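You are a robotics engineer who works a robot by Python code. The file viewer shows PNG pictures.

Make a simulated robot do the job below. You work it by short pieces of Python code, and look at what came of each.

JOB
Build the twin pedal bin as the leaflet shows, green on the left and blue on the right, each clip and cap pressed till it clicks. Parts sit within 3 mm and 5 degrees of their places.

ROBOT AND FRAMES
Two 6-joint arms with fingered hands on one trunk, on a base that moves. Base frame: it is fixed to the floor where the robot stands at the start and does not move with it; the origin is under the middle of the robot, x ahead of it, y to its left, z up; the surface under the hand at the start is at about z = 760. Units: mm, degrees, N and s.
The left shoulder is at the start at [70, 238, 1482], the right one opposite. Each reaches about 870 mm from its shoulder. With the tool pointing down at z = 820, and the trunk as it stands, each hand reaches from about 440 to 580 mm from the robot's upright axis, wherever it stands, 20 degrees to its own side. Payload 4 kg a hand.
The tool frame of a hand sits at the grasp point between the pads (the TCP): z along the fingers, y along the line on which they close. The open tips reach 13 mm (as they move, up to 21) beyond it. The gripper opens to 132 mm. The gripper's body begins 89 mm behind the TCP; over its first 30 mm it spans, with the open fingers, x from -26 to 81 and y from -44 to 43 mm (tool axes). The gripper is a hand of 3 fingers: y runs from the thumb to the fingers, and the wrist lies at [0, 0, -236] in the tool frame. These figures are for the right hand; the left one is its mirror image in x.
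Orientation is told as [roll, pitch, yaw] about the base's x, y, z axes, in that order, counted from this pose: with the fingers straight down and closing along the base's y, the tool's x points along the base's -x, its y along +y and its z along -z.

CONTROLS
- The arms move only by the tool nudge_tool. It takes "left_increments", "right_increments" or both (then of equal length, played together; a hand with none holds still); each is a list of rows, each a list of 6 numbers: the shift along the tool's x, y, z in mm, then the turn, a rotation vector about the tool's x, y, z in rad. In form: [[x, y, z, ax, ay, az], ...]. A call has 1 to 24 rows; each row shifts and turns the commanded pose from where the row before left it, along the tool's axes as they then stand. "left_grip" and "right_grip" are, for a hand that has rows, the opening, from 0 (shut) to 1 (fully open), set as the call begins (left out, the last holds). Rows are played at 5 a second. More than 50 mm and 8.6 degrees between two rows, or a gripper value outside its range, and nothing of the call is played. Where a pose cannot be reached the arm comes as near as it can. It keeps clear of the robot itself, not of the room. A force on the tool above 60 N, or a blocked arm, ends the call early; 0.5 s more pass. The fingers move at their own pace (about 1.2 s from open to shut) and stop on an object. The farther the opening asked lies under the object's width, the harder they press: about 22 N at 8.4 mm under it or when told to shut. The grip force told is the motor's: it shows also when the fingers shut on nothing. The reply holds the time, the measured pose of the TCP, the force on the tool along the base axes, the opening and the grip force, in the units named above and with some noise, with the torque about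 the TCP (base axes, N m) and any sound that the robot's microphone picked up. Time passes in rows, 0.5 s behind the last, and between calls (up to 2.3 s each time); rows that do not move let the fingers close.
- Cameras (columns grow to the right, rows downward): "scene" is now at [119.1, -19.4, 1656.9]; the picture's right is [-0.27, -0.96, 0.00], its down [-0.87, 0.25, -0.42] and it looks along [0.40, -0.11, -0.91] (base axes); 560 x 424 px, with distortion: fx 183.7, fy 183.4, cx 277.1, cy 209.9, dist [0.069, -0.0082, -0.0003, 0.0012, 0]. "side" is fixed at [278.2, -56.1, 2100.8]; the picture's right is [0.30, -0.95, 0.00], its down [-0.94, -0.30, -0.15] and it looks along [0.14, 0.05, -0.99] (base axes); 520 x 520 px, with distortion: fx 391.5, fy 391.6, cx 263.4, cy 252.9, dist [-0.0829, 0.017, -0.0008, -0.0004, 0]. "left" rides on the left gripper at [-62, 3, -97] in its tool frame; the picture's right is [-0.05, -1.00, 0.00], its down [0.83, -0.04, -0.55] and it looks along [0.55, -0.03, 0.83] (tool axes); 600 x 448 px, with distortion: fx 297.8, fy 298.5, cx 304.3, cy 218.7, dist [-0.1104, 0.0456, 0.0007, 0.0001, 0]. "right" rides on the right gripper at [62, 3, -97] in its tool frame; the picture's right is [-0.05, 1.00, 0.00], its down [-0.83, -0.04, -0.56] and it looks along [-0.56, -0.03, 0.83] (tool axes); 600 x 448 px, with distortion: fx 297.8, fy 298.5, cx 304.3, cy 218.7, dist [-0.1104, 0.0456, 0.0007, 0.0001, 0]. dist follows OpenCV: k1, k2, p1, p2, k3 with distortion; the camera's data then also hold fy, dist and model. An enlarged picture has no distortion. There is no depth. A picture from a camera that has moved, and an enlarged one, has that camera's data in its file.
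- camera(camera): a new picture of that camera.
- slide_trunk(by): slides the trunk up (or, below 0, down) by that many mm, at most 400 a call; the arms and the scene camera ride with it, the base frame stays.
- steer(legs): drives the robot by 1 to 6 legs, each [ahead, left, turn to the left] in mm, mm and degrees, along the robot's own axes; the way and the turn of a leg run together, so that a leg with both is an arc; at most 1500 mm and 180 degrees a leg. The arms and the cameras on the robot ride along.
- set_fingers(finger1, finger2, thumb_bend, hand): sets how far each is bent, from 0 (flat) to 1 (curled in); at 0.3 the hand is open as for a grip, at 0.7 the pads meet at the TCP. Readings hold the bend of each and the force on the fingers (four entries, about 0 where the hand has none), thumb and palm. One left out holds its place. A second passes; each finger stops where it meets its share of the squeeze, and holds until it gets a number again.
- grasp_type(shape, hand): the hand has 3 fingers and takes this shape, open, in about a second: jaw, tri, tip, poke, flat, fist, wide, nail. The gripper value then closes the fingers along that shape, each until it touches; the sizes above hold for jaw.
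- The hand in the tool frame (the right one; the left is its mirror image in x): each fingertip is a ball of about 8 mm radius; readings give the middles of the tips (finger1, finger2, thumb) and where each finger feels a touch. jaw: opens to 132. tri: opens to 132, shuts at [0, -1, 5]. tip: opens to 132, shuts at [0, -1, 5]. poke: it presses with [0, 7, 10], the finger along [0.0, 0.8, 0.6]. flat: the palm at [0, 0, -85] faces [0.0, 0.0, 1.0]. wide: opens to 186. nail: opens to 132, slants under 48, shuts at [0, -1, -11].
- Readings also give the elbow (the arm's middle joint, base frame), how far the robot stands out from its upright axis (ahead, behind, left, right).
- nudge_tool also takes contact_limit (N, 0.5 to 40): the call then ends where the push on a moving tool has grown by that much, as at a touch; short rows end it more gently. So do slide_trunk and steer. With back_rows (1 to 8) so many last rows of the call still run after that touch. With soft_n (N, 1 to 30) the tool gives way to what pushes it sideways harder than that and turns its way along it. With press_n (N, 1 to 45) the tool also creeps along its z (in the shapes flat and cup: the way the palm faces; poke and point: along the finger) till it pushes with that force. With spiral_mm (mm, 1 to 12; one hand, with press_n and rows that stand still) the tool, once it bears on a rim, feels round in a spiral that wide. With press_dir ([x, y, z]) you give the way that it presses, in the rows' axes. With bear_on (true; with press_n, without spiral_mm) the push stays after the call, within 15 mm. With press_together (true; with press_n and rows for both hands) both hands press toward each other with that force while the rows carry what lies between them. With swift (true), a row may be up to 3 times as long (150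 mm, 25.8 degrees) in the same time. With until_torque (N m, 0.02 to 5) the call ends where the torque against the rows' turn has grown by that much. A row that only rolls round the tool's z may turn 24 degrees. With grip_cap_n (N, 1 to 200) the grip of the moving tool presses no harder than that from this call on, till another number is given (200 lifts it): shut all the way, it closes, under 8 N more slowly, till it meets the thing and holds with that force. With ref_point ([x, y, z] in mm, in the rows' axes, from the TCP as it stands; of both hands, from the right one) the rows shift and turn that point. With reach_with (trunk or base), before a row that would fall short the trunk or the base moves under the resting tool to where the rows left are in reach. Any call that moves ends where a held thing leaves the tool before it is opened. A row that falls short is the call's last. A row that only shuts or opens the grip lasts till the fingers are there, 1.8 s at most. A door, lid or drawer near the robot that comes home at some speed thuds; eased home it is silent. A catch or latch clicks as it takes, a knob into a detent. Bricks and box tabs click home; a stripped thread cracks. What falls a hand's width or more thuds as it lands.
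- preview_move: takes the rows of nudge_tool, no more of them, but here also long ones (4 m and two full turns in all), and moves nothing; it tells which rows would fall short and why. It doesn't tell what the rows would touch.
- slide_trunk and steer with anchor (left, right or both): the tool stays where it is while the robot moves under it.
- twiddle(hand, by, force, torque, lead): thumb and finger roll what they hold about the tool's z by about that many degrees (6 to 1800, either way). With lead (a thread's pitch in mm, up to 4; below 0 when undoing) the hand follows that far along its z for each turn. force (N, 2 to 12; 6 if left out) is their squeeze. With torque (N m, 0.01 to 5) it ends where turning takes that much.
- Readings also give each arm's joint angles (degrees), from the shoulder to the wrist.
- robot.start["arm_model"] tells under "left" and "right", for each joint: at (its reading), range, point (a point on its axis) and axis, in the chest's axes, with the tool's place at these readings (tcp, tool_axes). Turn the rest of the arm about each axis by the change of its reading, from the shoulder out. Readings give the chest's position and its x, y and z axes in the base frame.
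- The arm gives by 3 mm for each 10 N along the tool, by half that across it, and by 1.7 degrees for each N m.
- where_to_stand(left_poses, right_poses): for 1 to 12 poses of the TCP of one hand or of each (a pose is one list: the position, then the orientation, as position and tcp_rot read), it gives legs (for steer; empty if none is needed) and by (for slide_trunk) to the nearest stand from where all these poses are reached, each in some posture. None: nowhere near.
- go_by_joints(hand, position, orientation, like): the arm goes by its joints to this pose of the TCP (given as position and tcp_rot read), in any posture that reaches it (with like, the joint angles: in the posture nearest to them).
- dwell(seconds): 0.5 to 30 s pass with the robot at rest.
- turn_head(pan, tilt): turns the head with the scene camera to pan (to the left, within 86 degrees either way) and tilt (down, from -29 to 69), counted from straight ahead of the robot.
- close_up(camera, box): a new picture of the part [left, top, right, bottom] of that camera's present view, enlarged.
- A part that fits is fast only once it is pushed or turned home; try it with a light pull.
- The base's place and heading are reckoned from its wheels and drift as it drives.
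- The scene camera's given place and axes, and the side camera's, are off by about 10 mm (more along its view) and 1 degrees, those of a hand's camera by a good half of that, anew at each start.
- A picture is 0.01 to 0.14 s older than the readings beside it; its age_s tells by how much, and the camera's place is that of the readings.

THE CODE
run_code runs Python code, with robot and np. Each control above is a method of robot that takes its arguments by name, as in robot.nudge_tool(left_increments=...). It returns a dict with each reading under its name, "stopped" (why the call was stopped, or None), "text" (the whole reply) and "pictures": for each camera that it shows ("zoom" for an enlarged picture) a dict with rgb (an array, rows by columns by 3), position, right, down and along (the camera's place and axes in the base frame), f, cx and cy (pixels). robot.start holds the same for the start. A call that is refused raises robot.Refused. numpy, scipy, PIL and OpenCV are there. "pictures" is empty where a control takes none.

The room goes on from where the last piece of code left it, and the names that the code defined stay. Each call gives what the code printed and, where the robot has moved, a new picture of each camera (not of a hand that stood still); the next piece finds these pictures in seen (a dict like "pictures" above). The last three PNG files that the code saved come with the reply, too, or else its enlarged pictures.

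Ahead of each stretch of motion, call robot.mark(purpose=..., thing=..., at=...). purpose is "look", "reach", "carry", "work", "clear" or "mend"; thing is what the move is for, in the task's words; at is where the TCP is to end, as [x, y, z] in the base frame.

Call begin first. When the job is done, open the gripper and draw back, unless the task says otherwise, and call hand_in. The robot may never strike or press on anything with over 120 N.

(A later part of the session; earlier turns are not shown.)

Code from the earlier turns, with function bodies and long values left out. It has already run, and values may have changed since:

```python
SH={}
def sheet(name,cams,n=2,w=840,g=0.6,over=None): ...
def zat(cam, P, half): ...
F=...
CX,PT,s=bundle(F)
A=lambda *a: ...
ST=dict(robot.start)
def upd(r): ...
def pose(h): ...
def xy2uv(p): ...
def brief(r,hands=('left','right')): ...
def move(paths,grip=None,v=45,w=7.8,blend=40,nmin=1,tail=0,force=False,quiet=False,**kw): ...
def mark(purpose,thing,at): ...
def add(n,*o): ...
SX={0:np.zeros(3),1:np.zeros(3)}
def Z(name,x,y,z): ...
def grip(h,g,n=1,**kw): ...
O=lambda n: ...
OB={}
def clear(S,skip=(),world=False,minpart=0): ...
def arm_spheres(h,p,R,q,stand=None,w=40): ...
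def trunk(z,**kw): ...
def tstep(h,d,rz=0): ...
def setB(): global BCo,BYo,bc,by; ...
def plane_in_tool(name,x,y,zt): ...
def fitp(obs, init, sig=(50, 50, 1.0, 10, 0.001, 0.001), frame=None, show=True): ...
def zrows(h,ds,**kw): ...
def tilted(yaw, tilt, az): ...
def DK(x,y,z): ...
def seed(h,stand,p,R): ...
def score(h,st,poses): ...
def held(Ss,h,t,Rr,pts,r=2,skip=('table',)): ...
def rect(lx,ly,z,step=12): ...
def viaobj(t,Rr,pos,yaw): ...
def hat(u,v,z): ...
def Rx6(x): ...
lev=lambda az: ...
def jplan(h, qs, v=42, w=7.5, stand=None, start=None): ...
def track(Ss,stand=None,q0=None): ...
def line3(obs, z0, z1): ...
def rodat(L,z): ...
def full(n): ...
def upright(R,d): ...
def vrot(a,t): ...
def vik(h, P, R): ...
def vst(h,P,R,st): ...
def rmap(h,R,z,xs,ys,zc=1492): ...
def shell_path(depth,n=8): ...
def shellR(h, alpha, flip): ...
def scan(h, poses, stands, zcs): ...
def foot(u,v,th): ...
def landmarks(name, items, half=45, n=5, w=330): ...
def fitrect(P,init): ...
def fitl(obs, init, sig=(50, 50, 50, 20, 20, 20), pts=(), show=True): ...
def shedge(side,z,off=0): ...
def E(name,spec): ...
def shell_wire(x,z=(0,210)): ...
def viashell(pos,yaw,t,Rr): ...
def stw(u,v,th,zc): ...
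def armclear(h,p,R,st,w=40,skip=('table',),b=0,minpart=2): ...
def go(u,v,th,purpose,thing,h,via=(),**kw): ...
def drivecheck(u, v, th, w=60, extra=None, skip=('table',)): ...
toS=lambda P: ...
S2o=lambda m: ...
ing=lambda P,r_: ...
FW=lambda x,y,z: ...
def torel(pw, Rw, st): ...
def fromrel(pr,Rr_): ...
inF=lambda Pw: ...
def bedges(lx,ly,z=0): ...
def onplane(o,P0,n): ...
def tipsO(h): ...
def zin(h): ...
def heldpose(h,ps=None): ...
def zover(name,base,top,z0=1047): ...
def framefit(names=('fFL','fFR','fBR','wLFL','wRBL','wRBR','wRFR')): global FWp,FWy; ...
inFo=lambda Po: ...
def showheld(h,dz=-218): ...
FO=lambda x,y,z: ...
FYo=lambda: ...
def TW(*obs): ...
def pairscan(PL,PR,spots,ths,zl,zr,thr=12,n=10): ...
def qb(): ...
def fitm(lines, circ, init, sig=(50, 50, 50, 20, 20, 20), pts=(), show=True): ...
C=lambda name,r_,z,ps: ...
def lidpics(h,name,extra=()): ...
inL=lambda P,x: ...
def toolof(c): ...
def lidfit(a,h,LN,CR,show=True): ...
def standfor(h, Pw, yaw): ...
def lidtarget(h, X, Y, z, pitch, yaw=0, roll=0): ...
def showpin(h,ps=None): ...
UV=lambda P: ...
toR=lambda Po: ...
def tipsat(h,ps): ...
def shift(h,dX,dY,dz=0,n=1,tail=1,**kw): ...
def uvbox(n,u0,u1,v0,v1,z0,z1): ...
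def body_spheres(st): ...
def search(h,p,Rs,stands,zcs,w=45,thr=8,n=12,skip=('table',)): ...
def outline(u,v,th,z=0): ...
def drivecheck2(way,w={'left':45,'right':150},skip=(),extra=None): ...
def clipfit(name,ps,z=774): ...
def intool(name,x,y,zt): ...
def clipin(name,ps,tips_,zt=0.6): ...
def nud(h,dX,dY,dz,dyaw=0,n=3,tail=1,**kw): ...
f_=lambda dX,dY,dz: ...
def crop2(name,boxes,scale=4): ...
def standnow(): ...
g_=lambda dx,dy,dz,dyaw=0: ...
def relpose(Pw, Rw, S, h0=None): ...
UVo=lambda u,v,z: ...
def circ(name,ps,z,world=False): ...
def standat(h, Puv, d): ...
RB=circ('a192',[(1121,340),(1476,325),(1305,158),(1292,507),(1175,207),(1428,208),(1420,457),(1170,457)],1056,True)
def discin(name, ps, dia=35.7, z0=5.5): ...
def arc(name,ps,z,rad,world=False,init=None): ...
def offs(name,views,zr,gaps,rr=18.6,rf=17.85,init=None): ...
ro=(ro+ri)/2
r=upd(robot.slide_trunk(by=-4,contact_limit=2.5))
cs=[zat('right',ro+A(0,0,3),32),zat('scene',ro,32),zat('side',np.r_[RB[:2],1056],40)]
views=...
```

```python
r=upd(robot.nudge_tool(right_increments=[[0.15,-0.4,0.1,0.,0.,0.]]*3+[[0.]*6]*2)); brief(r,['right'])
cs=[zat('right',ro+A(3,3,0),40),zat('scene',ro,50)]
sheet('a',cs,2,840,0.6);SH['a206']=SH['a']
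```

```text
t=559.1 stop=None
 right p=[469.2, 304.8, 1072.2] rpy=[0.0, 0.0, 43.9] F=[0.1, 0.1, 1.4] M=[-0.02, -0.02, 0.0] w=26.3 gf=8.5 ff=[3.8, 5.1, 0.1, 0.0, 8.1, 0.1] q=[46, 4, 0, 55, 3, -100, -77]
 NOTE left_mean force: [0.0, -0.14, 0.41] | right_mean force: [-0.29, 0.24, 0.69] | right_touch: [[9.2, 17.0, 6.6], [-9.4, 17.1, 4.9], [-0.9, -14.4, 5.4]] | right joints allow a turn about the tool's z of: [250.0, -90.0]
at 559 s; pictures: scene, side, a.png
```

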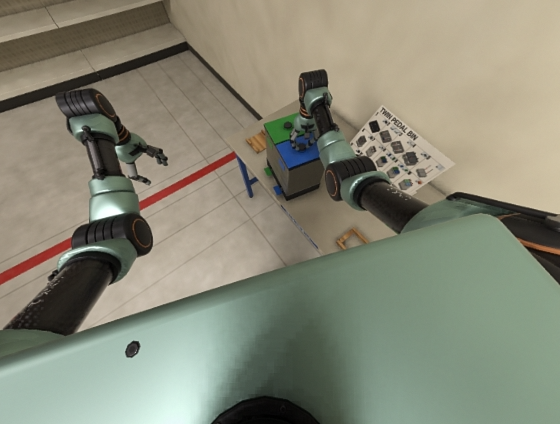

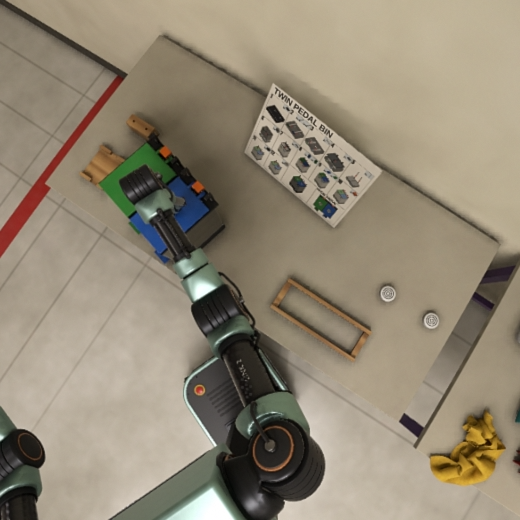

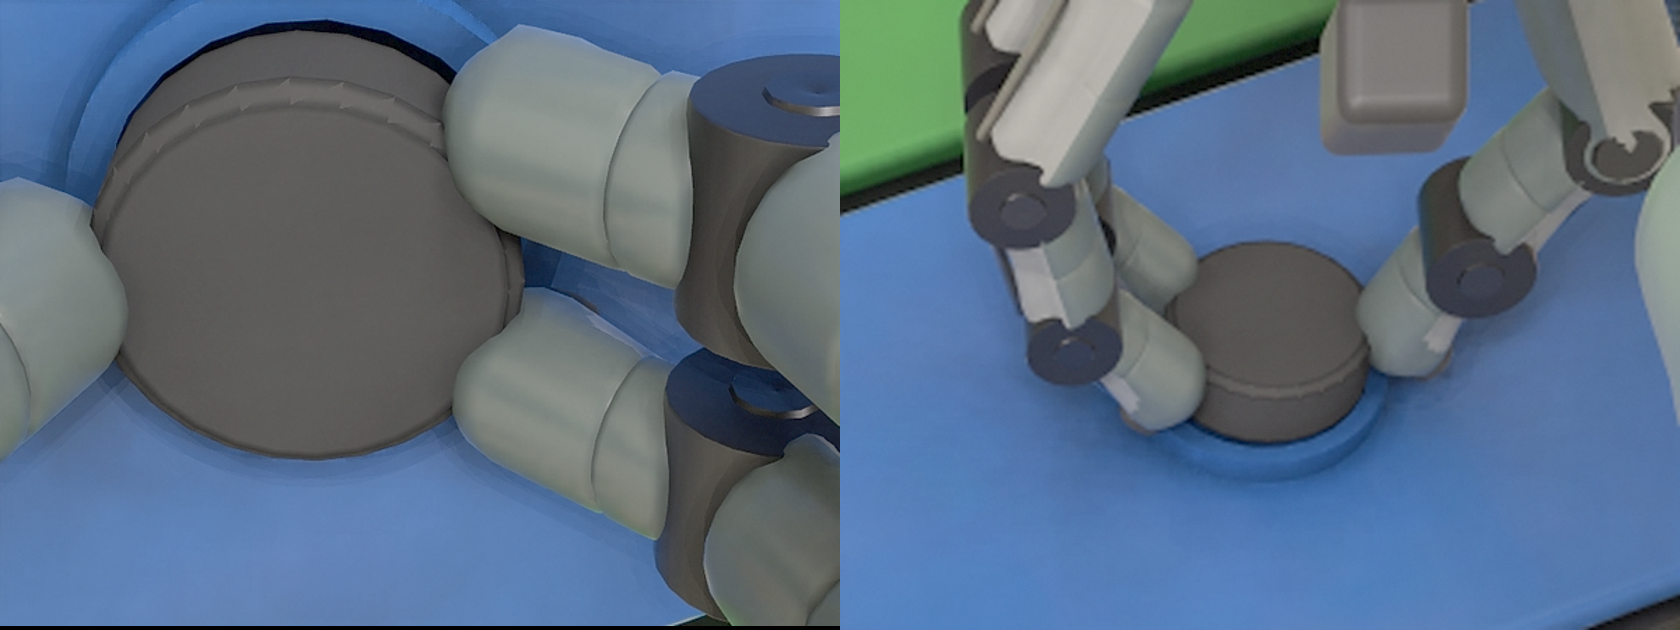

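```python
r=upd(robot.slide_trunk(by=-3,contact_limit=2.5)); brief(r,['right'])
cs=[zat('right',ro+A(3,3,0),40),zat('scene',ro,50)]
sheet('a',cs,2,840,0.6);SH['a207']=SH['a']
```

```text
t=560.1 stop=the force on the tool changed by as much as was asked; the commanded pose is now the measured one
 right p=[469.7, 304.9, 1072.2] rpy=[0.0, 0.0, 43.9] F=[-0.8, 0.3, 1.5] M=[0.0, 0.03, 0.03] w=27.0 gf=10.3 ff=[4.7, 6.8, 0.0, 0.1, 8.8, 0.1] q=[46, 4, 0, 55, 3, -100, -77]
 NOTE right_touch: [[9.2, 16.3, 5.4], [-9.8, 17.9, 7.9], [-1.0, -13.7, 5.0]]
at 560 s; pictures: scene, side, a.png
```

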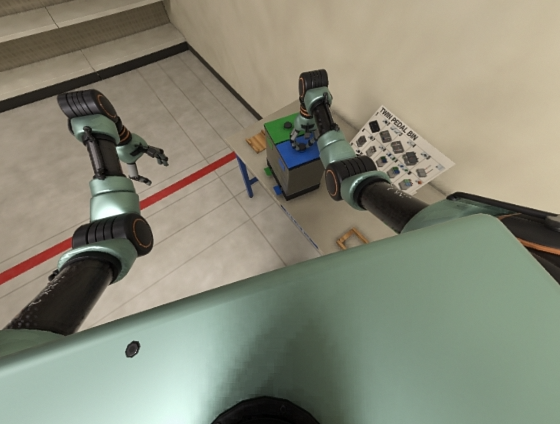

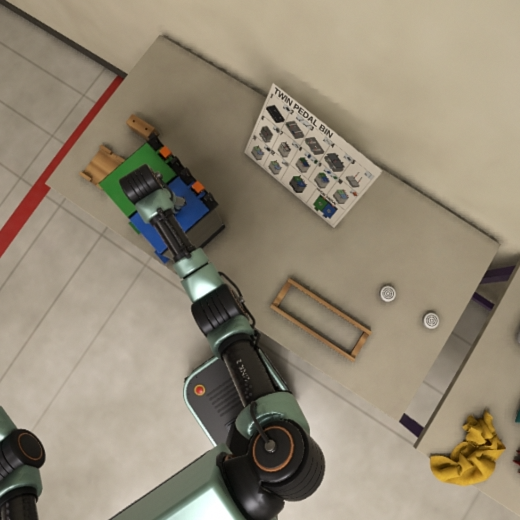

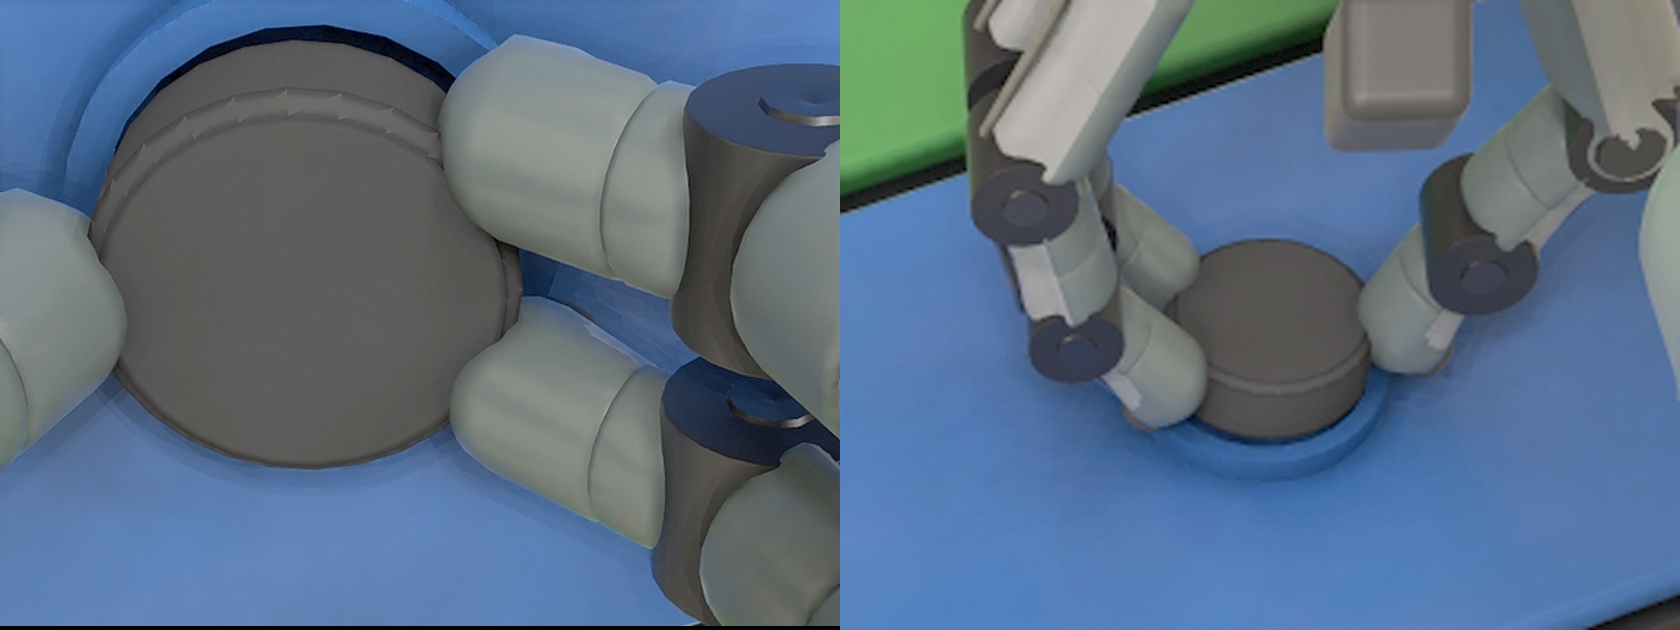

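```python
r=upd(robot.nudge_tool(right_increments=[[0.4,0.05,0.1,0.,0.,0.]]*3+[[0.]*6]*2)); brief(r,['right'])
cs=[zat('right',ro+A(3,3,0),40),zat('scene',ro,50)]
sheet('a',cs,2,840,0.6);SH['a208']=SH['a']
```

```text
t=561.3 stop=None
 right p=[468.4, 303.4, 1073.6] rpy=[0.0, -0.1, 43.9] F=[0.7, -0.6, 2.2] M=[0.05, 0.04, -0.01] w=26.8 gf=8.7 ff=[3.8, 6.5, 0.1, 0.1, 7.9, 0.0] q=[45, 4, 0, 56, 3, -101, -77]
 NOTE left_mean force: [-0.04, 0.15, 0.29] | right_mean force: [0.52, -0.37, 1.46] | right_touch: [[9.4, 16.0, 5.5], [-9.0, 18.1, 7.9], [-1.2, -14.1, 5.7]] | right joints allow a turn about the tool's z of: [250.0, -90.0]
at 561 s; pictures: scene, side, a.png
```

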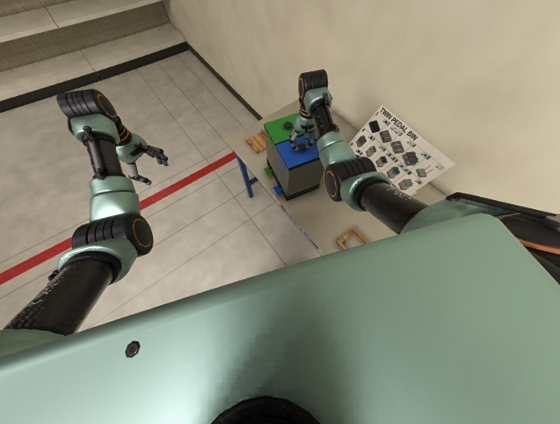

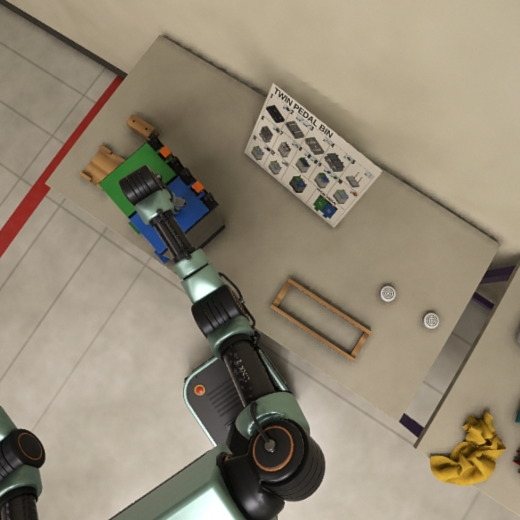

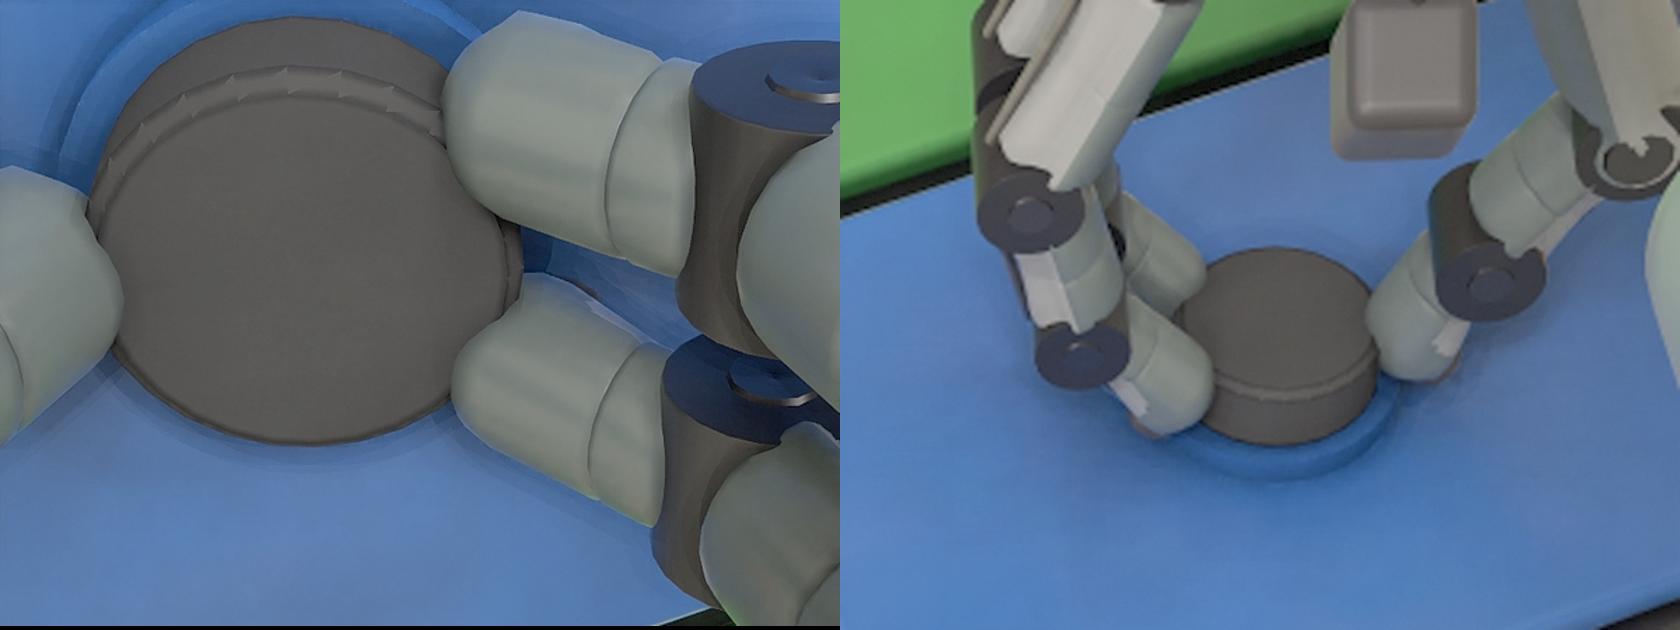

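```python
r=upd(robot.nudge_tool(right_increments=[[-0.2,0.0,0.0,0.,0.,0.]]*3+[[0.]*6]*2)); brief(r,['right'])
cs=[zat('right',ro+A(-3,-3,0),40),zat('scene',ro,50)]
sheet('a',cs,2,840,0.6);SH['a209']=SH['a']
```

```text
t=562.4 stop=None
 right p=[468.2, 303.9, 1073.2] rpy=[0.1, -0.1, 44.0] F=[-0.6, 0.5, 1.9] M=[0.05, 0.04, 0.03] w=26.9 gf=11.6 ff=[5.0, 8.4, 0.0, 0.1, 10.4, 0.0] q=[46, 4, 0, 55, 3, -100, -77]
 NOTE left_mean force: [0.01, 0.0, 0.33] | right_mean force: [-0.56, -0.59, 2.4] | right_touch: [[9.2, 16.4, 4.7], [-8.5, 18.5, 8.6], [-1.5, -14.5, 4.3]] | right joints allow a turn about the tool's z of: [250.0, -90.0]
at 562 s; pictures: scene, side, a.png
```

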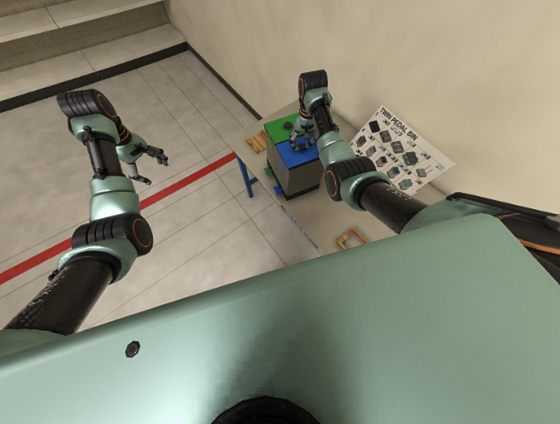

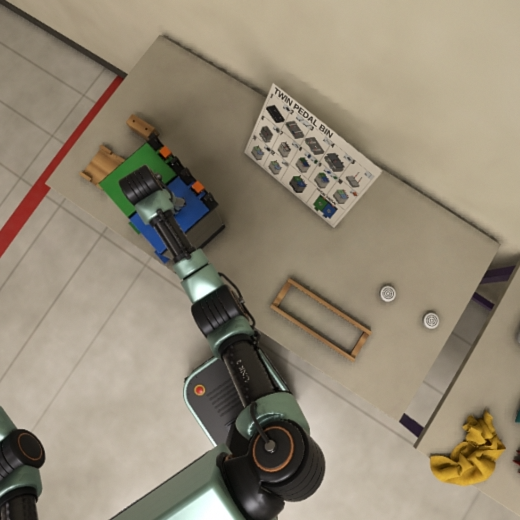

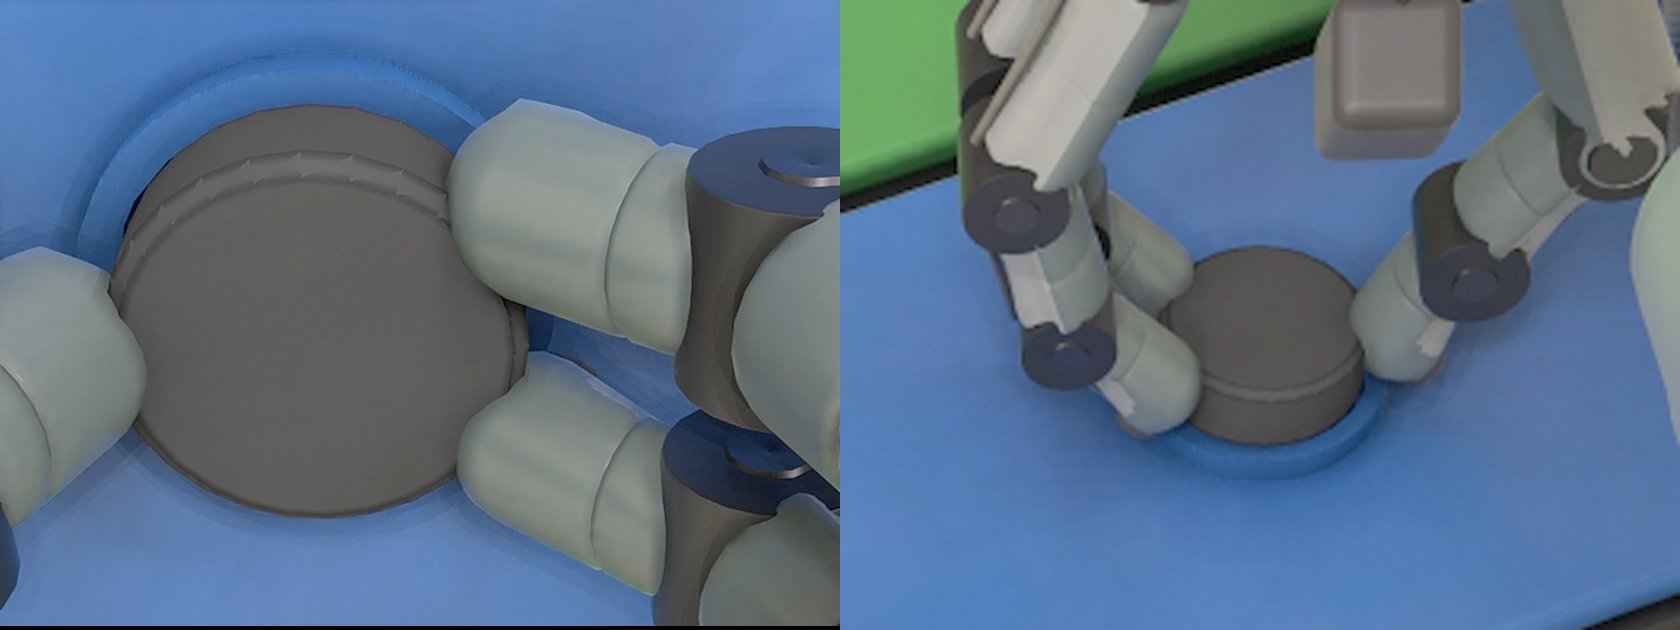

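```python
r=upd(robot.nudge_tool(right_increments=[[-0.1,-0.05,-0.35,0.,0.,0.]]*3+[[0.]*6]*2)); brief(r,['right'])
cs=[zat('right',ro+A(-3,-3,0),40),zat('scene',ro,50)]
sheet('a',cs,2,840,0.6);SH['a210']=SH['a']
```

```text
t=563.5 stop=None
 right p=[468.7, 304.2, 1070.8] rpy=[0.2, -0.1, 44.0] F=[0.0, 0.0, 0.3] M=[0.0, 0.03, 0.01] w=26.9 gf=8.3 ff=[3.5, 4.9, 0.0, 0.0, 7.2, 0.0] q=[46, 4, 0, 55, 3, -100, -77]
 NOTE left_mean force: [0.04, -0.6, -0.69] | right_mean force: [-0.76, -0.09, 0.64] | right_touch: [[9.2, 17.2, 6.3], [-9.5, 16.7, 6.1], [-1.5, -13.9, 5.6]] | right joints allow a turn about the tool's z of: [250.0, -90.0]
at 564 s; pictures: scene, side, a.png
```

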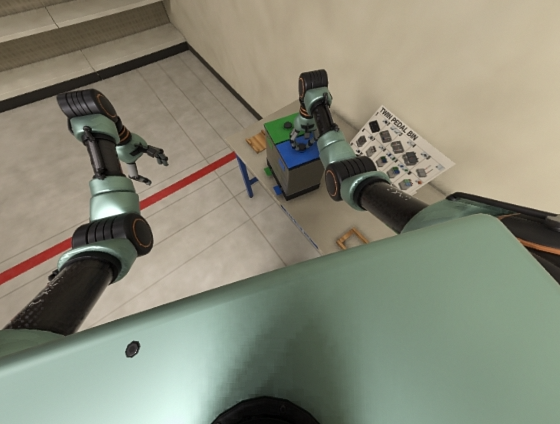

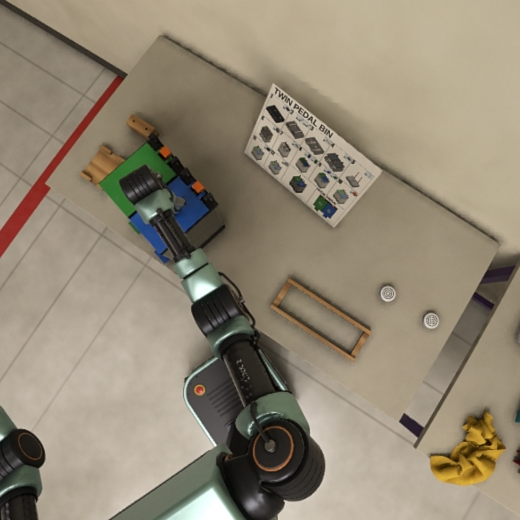

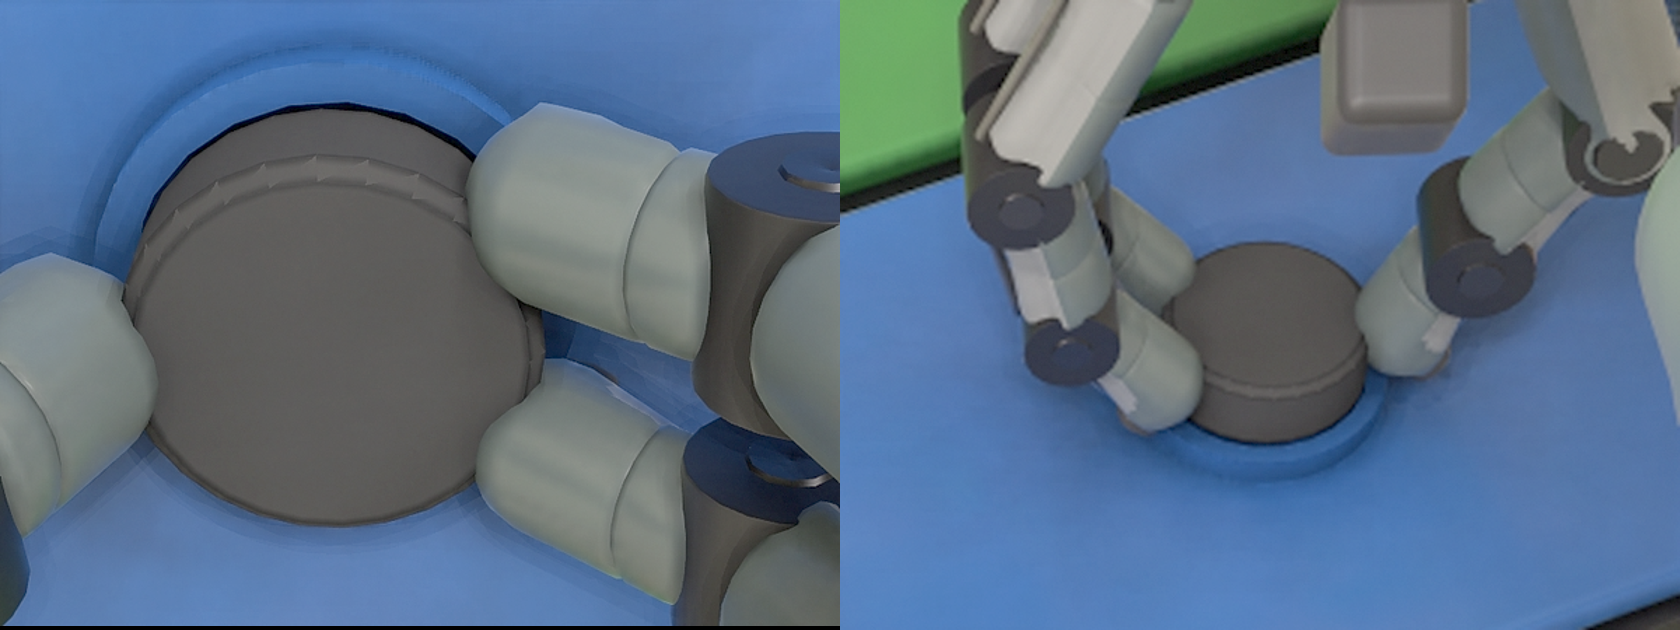

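```python
mark('clear','second filter',pose('right')[0])
r=grip('right',44/186,2)
cs=[zat('right',ro+A(-3,-3,0),40),zat('scene',ro,50)]
sheet('a',cs,2,840,0.6);SH['a211']=SH['a']
```

```text
t=564.9 stop=None
 right p=[468.7, 304.2, 1070.6] rpy=[0.1, -0.1, 44.0] F=[0.1, 0.3, -0.2] M=[0.03, 0.02, -0.02] w=43.9 gf=0.0 ff=[0.1, 0.0, 0.1, 0.0, 0.0, 0.0] q=[46, 4, 0, 55, 3, -100, -77]
 NOTE left_mean force: [-0.01, -0.24, 0.05] | right_mean force: [-0.25, -0.21, 0.13] | right joints allow a turn about the tool's z of: [250.0, -90.0]
  tips [[12.6, 29.6, 4.6], [-12.0, 29.4, 4.6], [0.3, -31.1, 4.0]] bend [0.57, 0.57, 0.57]
at 565 s; pictures: scene, right, side, a.png
```

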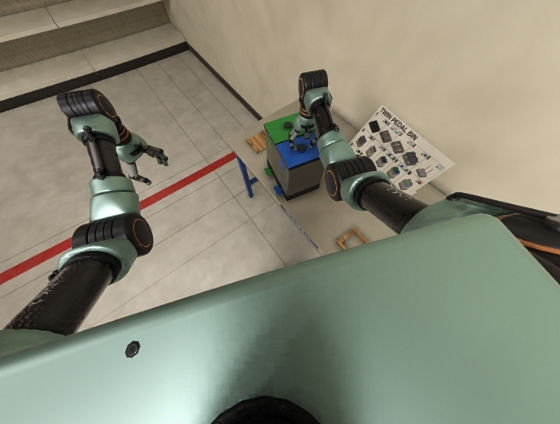

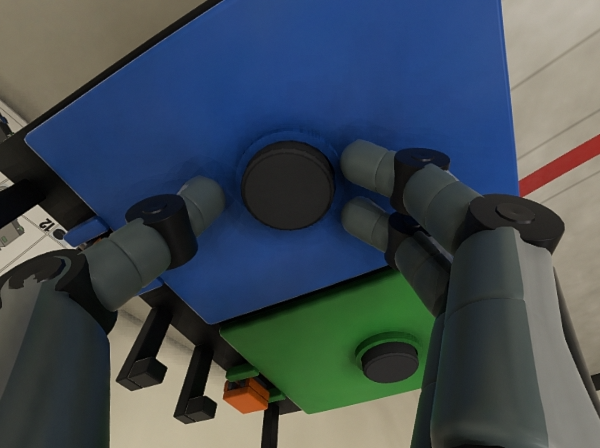

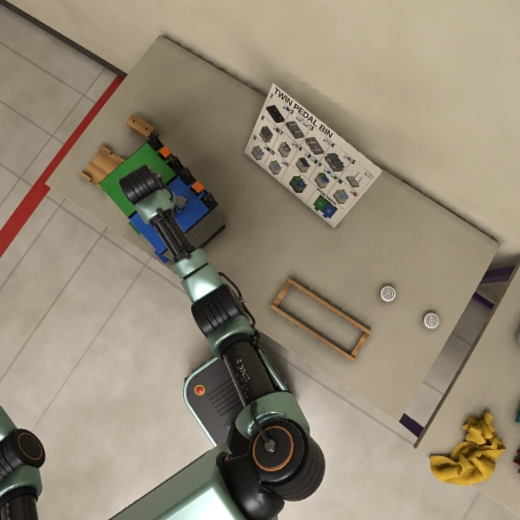

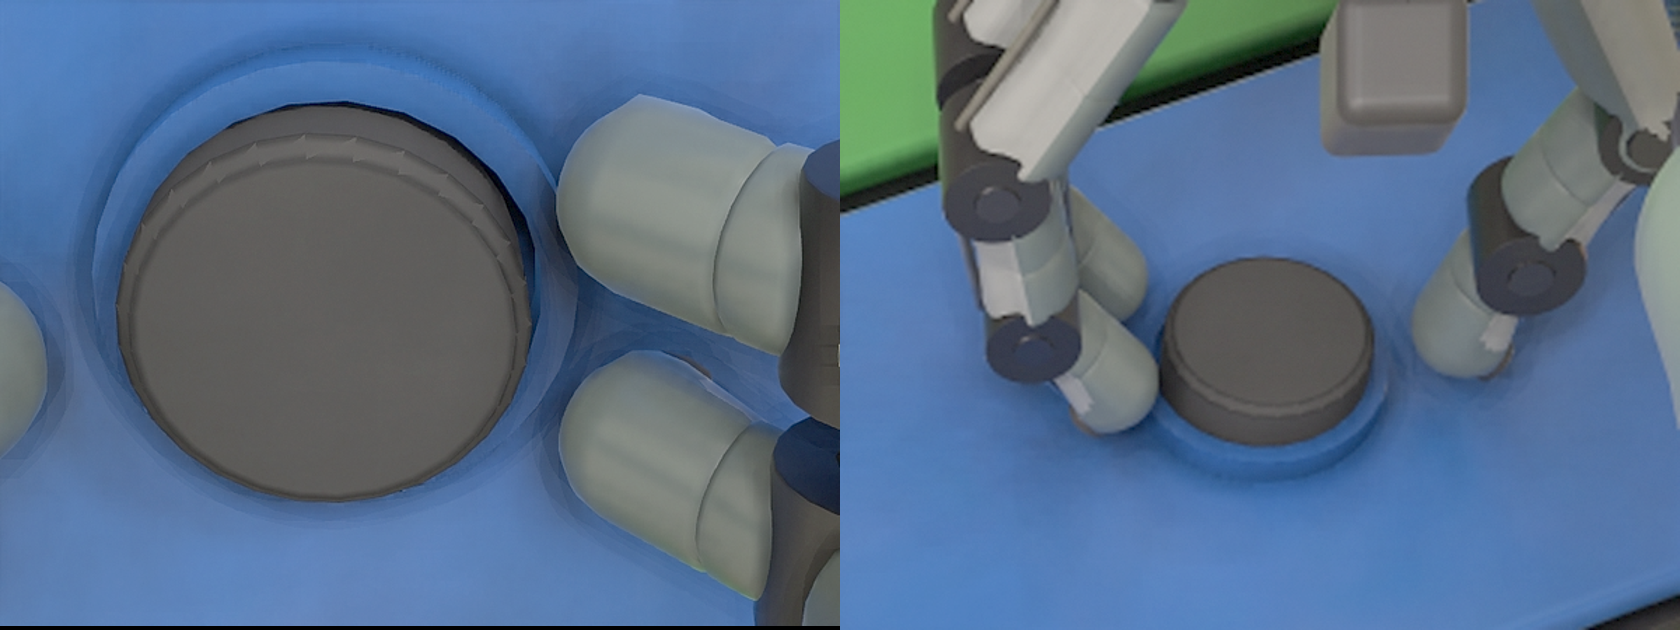

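```python
rim_r=[(118,312),(140,222),(175,180),(215,155),(258,141),(305,135),(355,138),(404,153),(447,176),(483,207),(510,245),(529,325),(505,415),(420,483),(335,502),(235,480),(148,412)]
for zz in (1061,1062,1063,1064,1065): print(zz,circ('a211',rim_r,zz,False))
ring_r=[(95,300),(110,185),(160,122),(240,76),(330,60),(420,73),(500,120),(550,180),(577,275)]
print(circ('a211',ring_r,1056.5,False))
```

```text
circle [469.4 306.7] dia 37.5 res [-0.3  0.2  0.3  0.2  0.  -0.1 -0.1 -0.2 -0.1 -0.1 -0.  -0.1  0.3  0.1  0.1 -0.2 -0.1]
1061 [ 469.4  306.7 1061. ]
circle [469.  306.4] dia 37.1 res [-0.3  0.1  0.3  0.2  0.  -0.1 -0.1 -0.2 -0.1 -0.1 -0.  -0.1  0.3  0.1  0.1 -0.2 -0.1]
1062 [ 469.   306.4 1062. ]
circle [468.5 306.1] dia 36.7 res [-0.3  0.1  0.3  0.2  0.  -0.1 -0.1 -0.2 -0.1 -0.1 -0.  -0.1  0.3  0.1  0.1 -0.2 -0.1]
1063 [ 468.5  306.1 1063. ]
circle [468.1 305.7] dia 36.4 res [-0.3  0.1  0.3  0.2  0.  -0.1 -0.1 -0.2 -0.1 -0.1 -0.  -0.1  0.3  0.1  0.1 -0.2 -0.1]
1064 [ 468.1  305.7 1064. ]
circle [467.6 305.4] dia 36.0 res [-0.3  0.1  0.3  0.2  0.  -0.1 -0.1 -0.2 -0.1 -0.1 -0.  -0.1  0.3  0.1  0.1 -0.2 -0.1]
1065 [ 467.6  305.4 1065. ]
circle [467.9 306.7] dia 44.9 res [-0.1  0.2  0.  -0.1 -0.1  0.1  0.   0.  -0. ]
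[ 467.9  306.7 1056.5]
at 565 s; pictures: none, as the robot has not moved
```

```python
print(standnow(), ST['chest position'], pose('left')[0], ST['left_tcp_rot'], pose('right')[0], ST['right_tcp_rot'], ST['robot x, y, heading'])
print(PT['cap1'],PT['cap2'],xy2uv(PT['cap1']),xy2uv(PT['cap2']))
for d in (-35,-27,-20): print('right cap2',d,np.round(standat('right',xy2uv(PT['cap2']),d),1))
for d in (-30,-20,-10,0): print('left cap1',d,np.round(standat('left',xy2uv(PT['cap1']),d),1))
print({k:SX[k] for k in list(SX)[-6:]})
print(list(OB))
```

```text
(np.float64(-133.54201094894552), np.float64(-117.51146860140334), np.float64(69.54115513098722)) [-93.9, -98.2, 1482.6] [ -19.8  582.6 1117.1] [0.0, 0.1, -65.4] [ 468.7  304.2 1070.6] [0.1, -0.1, 44.0] [-95.2, -104.2, 59.2]
[ 459.2 -430.9  777.5] [ 417.6 -598.6  777.6] [ 558.7 -290.6] [ 564.  -463.3]
right cap2 -35 [ -6.4 -63.9 -11.7]
right cap2 -27 [ -56.4 -147.2   -3.7]
right cap2 -20 [ -90.3 -225.1    3.3]
left cap1 -30 [-39.7  54.9 -54.5]
left cap1 -20 [-90.6 -54.2 -44.5]
left cap1 -10 [-121.8 -170.6  -34.5]
left cap1 0 [-132.3 -290.6  -24.5]
{16: array([ 89. , -85.1,  -9. ]), 17: array([-52.3,  -6.2,  -7.4]), 18: array([-90.5,  11.5,  -6.9]), 19: array([-73.6,  36.8,  -9.1]), 20: array([-53.9,  21.8,  -7.1]), 21: array([-65.2,  27.2,  -5.4])}
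['leaf', 'block', 'bin', 'wall', 'table', 'table2', 'rack', 'stretch', 'tray', 'stretchR', 'post0', 'post1', 'post2', 'post3']
at 565 s; pictures: none, as the robot has not moved
```

```python
p,R=pose('right'); tgt=A(p[0],p[1],1122)
mark('clear','second filter',tgt)
r=move({'right':[(tgt,R)]},grip={'right':72/186},v=25)
S=standat('right',xy2uv(PT['cap2']),-27); print(S)
drivecheck2([S],w={'left':72,'right':72})
drivecheck2([(-140,-125,35),S],w={'left':72,'right':72})
```

```text
t=566.1 stop=None
 right p=[468.7, 304.0, 1124.5] rpy=[0.1, -0.1, 44.0] F=[-1.2, 0.4, 0.0] M=[-0.03, -0.03, -0.03] w=71.0 gf=0.0 ff=[0.0, 0.0, 0.0, 0.0, 0.0, 0.0] q=[48, 4, 0, 62, 3, -109, -77]
 NOTE right joints allow a turn about the tool's z of: [250.0, -90.0]
(-56.31034681951519, -147.21587862336872, -3.700298410512307)
drive clearance [(('left', 'post3'), (12, 0, 0, 0.68)), (('right', 'post3'), (17, 0, 0, 0.16)), (('left', 'post2'), (28, 0, 0, 0.63)), (('left', 'bin'), (47, 0, 0, 0.47)), (('right', 'bin'), (55, 0, 0, 0.0)), (('left', 'post1'), (69, 1, 0, 0.58)), (('right', 'post2'), (75, 0, 0, 0.11))]
drive clearance [(('left', 'post3'), (9, 0, 1, 0.42)), (('right', 'post3'), (18, 0, 0, 0.16)), (('left', 'bin'), (47, 0, 1, 0.05)), (('left', 'post2'), (49, 0, 1, 0.37)), (('right', 'bin'), (55, 0, 0, 0.0)), (('right', 'post2'), (82, 0, 0, 0.0)), (('body', 'stretchR'), (122, 7, 1, 1.0))]
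at 566 s; pictures: scene, right, side
```

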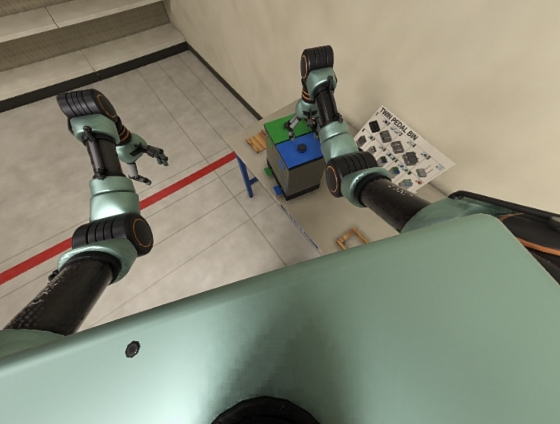

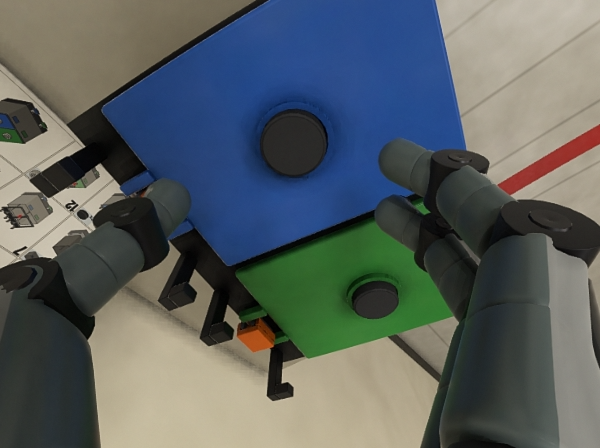

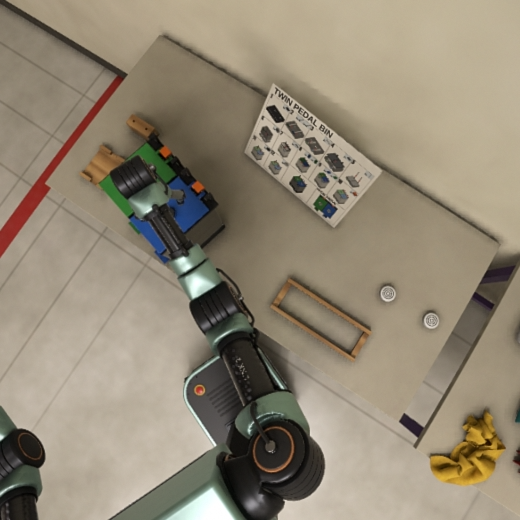

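```python
for via in [(-165,-135,18),(-150,-135,12),(-175,-135,22)]:
    drivecheck2([via,S],w={'left':72,'right':72})
```

```text
drive clearance [(('left', 'post3'), (13, 0, 1, 0.11)), (('right', 'post3'), (19, 0, 0, 0.11)), (('left', 'bin'), (47, 0, 0, 0.74)), (('right', 'bin'), (55, 0, 0, 0.0)), (('right', 'post2'), (82, 0, 0, 0.0)), (('left', 'post2'), (93, 1, 0, 0.95)), (('body', 'stretchR'), (122, 7, 1, 1.0))]
drive clearance [(('left', 'post3'), (13, 0, 0, 0.95)), (('right', 'post3'), (20, 0, 0, 0.11)), (('left', 'bin'), (47, 0, 0, 0.63)), (('right', 'bin'), (55, 0, 0, 0.0)), (('left', 'post2'), (80, 1, 0, 0.84)), (('right', 'post2'), (82, 0, 0, 0.0)), (('body', 'stretchR'), (122, 7, 1, 1.0))]
drive clearance [(('left', 'post3'), (11, 0, 1, 0.26)), (('right', 'post3'), (19, 0, 0, 0.11)), (('left', 'bin'), (47, 0, 0, 0.84)), (('right', 'bin'), (55, 0, 0, 0.0)), (('right', 'post2'), (82, 0, 0, 0.0)), (('left', 'post2'), (90, 0, 1, 0.16)), (('body', 'stretchR'), (122, 7, 1, 1.0))]
at 566 s; pictures: none, as the robot has not moved
```

```python
mark('clear','second filter',pose('right')[0]+A(0,0,10))
trunk(1493)
r=go(*S,'reach','far white cap','right')
landmarks('a212',[('scene','cap1'),('scene','cap2'),('scene','leafTL'),('scene','leafTR'),('scene','leafBR'),('scene','leafb'),('scene','leafg'),('scene','fFR'),('right','cap2'),('right','cap1')],n=4,w=400)
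```

```text
chest [-93.6, -100.1, 1493.5] None
legs [[52.2, -71.7, -73.2]] -> [-26.0, -148.9, -11.8]
t=570.7 stop=None
 left p=[647.0, 7.6, 1126.6] rpy=[0.1, 0.2, -136.3] F=[0.4, -0.2, -0.5] M=[0.01, -0.01, 0.0] w=69.5 gf=0.1 ff=[0.0, 0.0, 0.1, 0.0, 0.0, 0.0] q=[45, 6, 0, 65, 4, -110, -37]
 right p=[544.6, -545.9, 1135.6] rpy=[-0.1, -0.2, -27.0] F=[0.2, 0.7, 0.1] M=[-0.01, 0.01, -0.01] w=71.0 gf=0.1 ff=[0.0, 0.1, 0.0, 0.0, 0.1, 0.1] q=[48, 4, 0, 61, 3, -109, -77]
stand uv [ -57.4 -149.1] -1.458844869012779
at 571 s; pictures: scene, right, left, side, a.png
```

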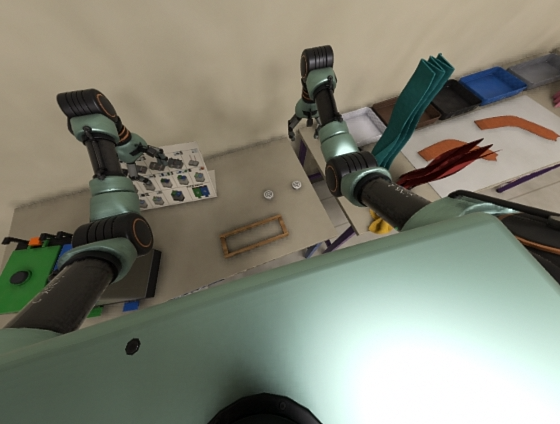

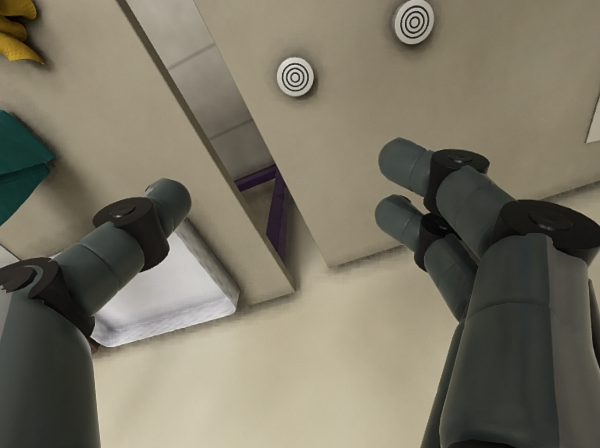

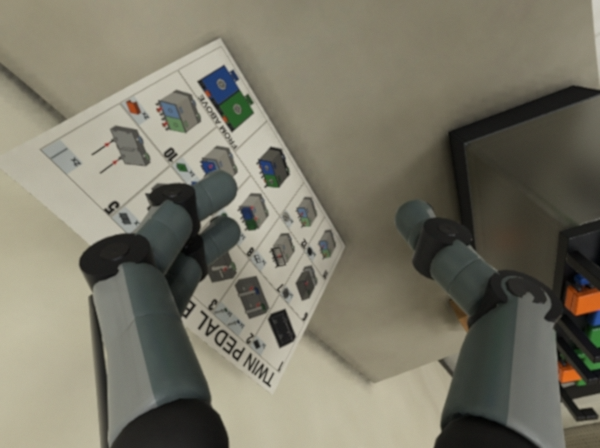

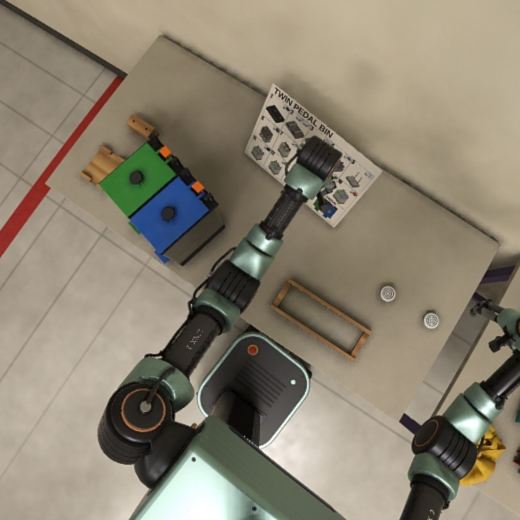

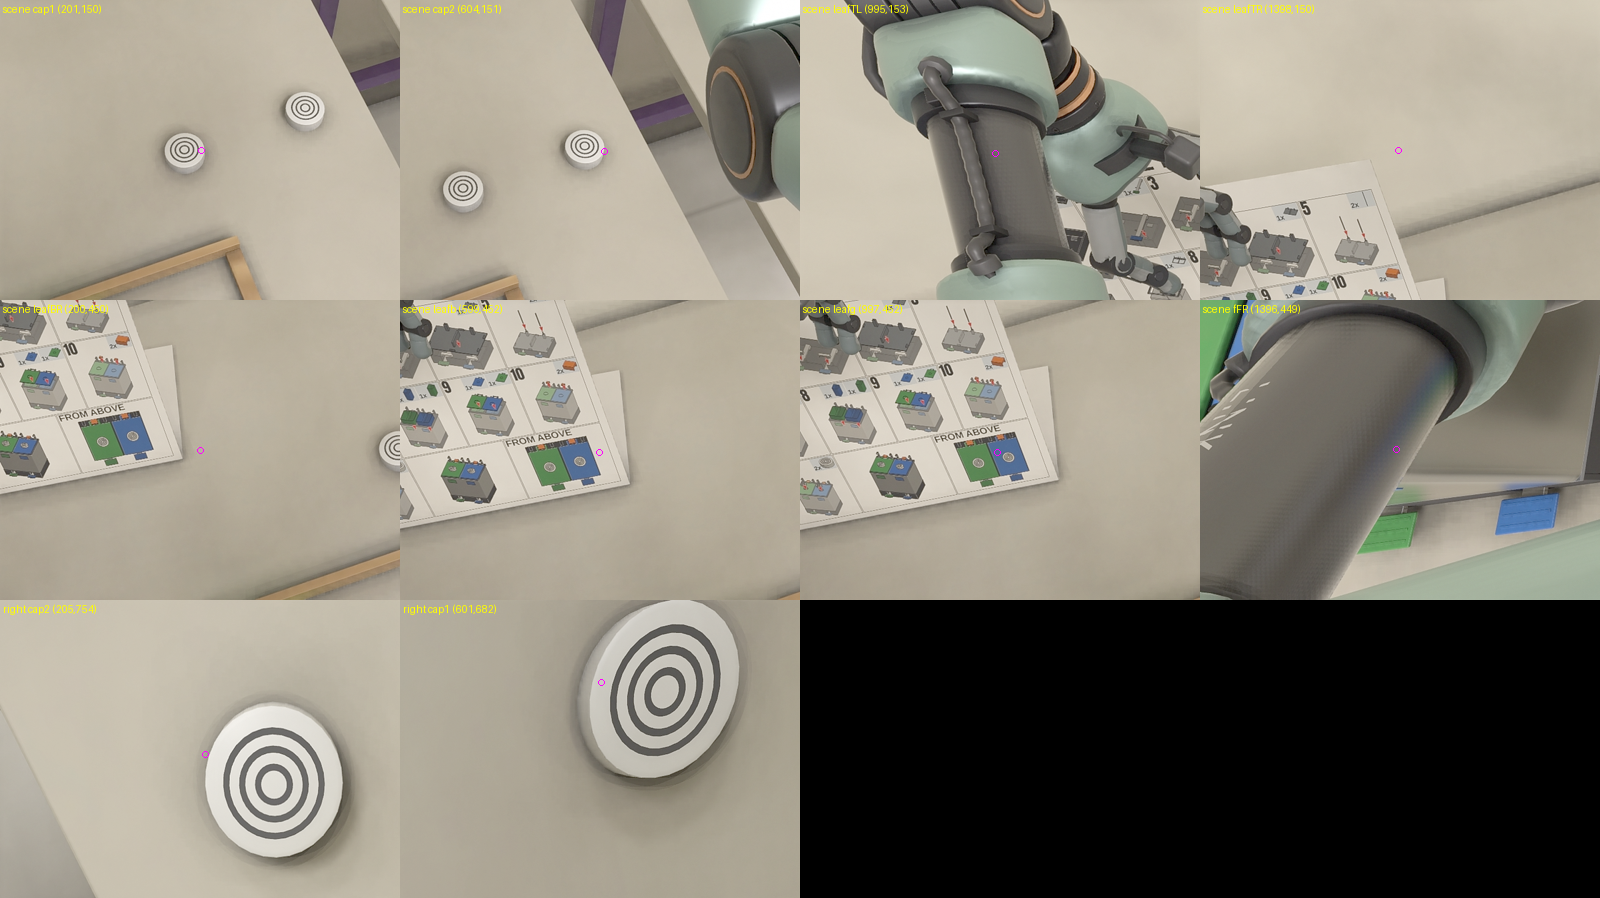

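```python
print(F['cap1'][-2:])
add('cap1',('a212',184,149.5),('a212',665,691)); add('cap2',('a212',584.5,146),('a212',274,784.5))
add('leafTR',('a212',1371,160)); add('leafBR',('a212',182,459)); add('leafb',('a212',580.5,461.5)); add('leafg',('a212',978.5,462.5))
qb(); print(standnow()); print(O('cap2'),O('cap1'),pose('right')[0])
c2=Z('a212',274,784.5,777.4); print(c2, Z('a212',584.5,146,777.4))
```

```text
[('a164', 836, 642), ('a174', 1009, 454)]
stand 22 [-71.1  29.7  -8. ] rms 0.89 pose noise max [0.5 0.5 0.9 0.1 0.1 0.1]
 outlier ('leafBR', ('a142', 139, 516)) [1.2 2.9]
 outlier ('fFL', ('a142', 168, 199)) [-4.7  1.7]
 outlier ('fBR', ('a193', 1022, 146)) [-1.7 -3.5]
(np.float64(-61.1810635217793), np.float64(-141.03109606948325), np.float64(-4.081562831135194))
[ 550.3 -552.2  777.6] [ 568.2 -380.3  777.5] [ 544.6 -545.9 1135.6]
[ 550.5 -552.7  777.4] [ 548.8 -551.   777.4]
at 571 s; pictures: none, as the robot has not moved
```

```python
x0,y0,h0=ST['robot x, y, heading']
for zc in (1400,1350,1315):
    dz=zc-ST['chest position'][2]
    for h in ('left','right'):
        s=arm_spheres(h,*pose(h),np.array(ST[h+'_joint angles']),None,72); s[:,2]+=dz
        print(zc,h,clear(s))
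    print(zc,'body',clear(body_spheres((x0,y0,h0,zc))))
```

```text
1400 left [('leaf', (149, 0)), ('bin', (172, 1)), ('post3', (181, 1))]
1400 right [('table', (269, 0)), ('table2', (274, 0)), ('rack', (298, 0))]
1400 body [('stretchR', (130, 7)), ('table', (300, 8)), ('rack', (392, 8))]
1350 left [('leaf', (125, 0)), ('bin', (169, 4)), ('post3', (173, 4))]
1350 right [('table', (219, 0)), ('table2', (231, 0)), ('rack', (259, 0))]
1350 body [('stretchR', (130, 7)), ('table', (300, 8)), ('bin', (369, 9))]
1315 left [('leaf', (107, 0)), ('bin', (158, 4)), ('post3', (166, 4))]
1315 right [('table', (184, 0)), ('table2', (203, 0)), ('rack', (233, 0))]
1315 body [('stretchR', (130, 7)), ('table', (300, 8)), ('bin', (346, 9))]
at 571 s; pictures: none, as the robot has not moved
```

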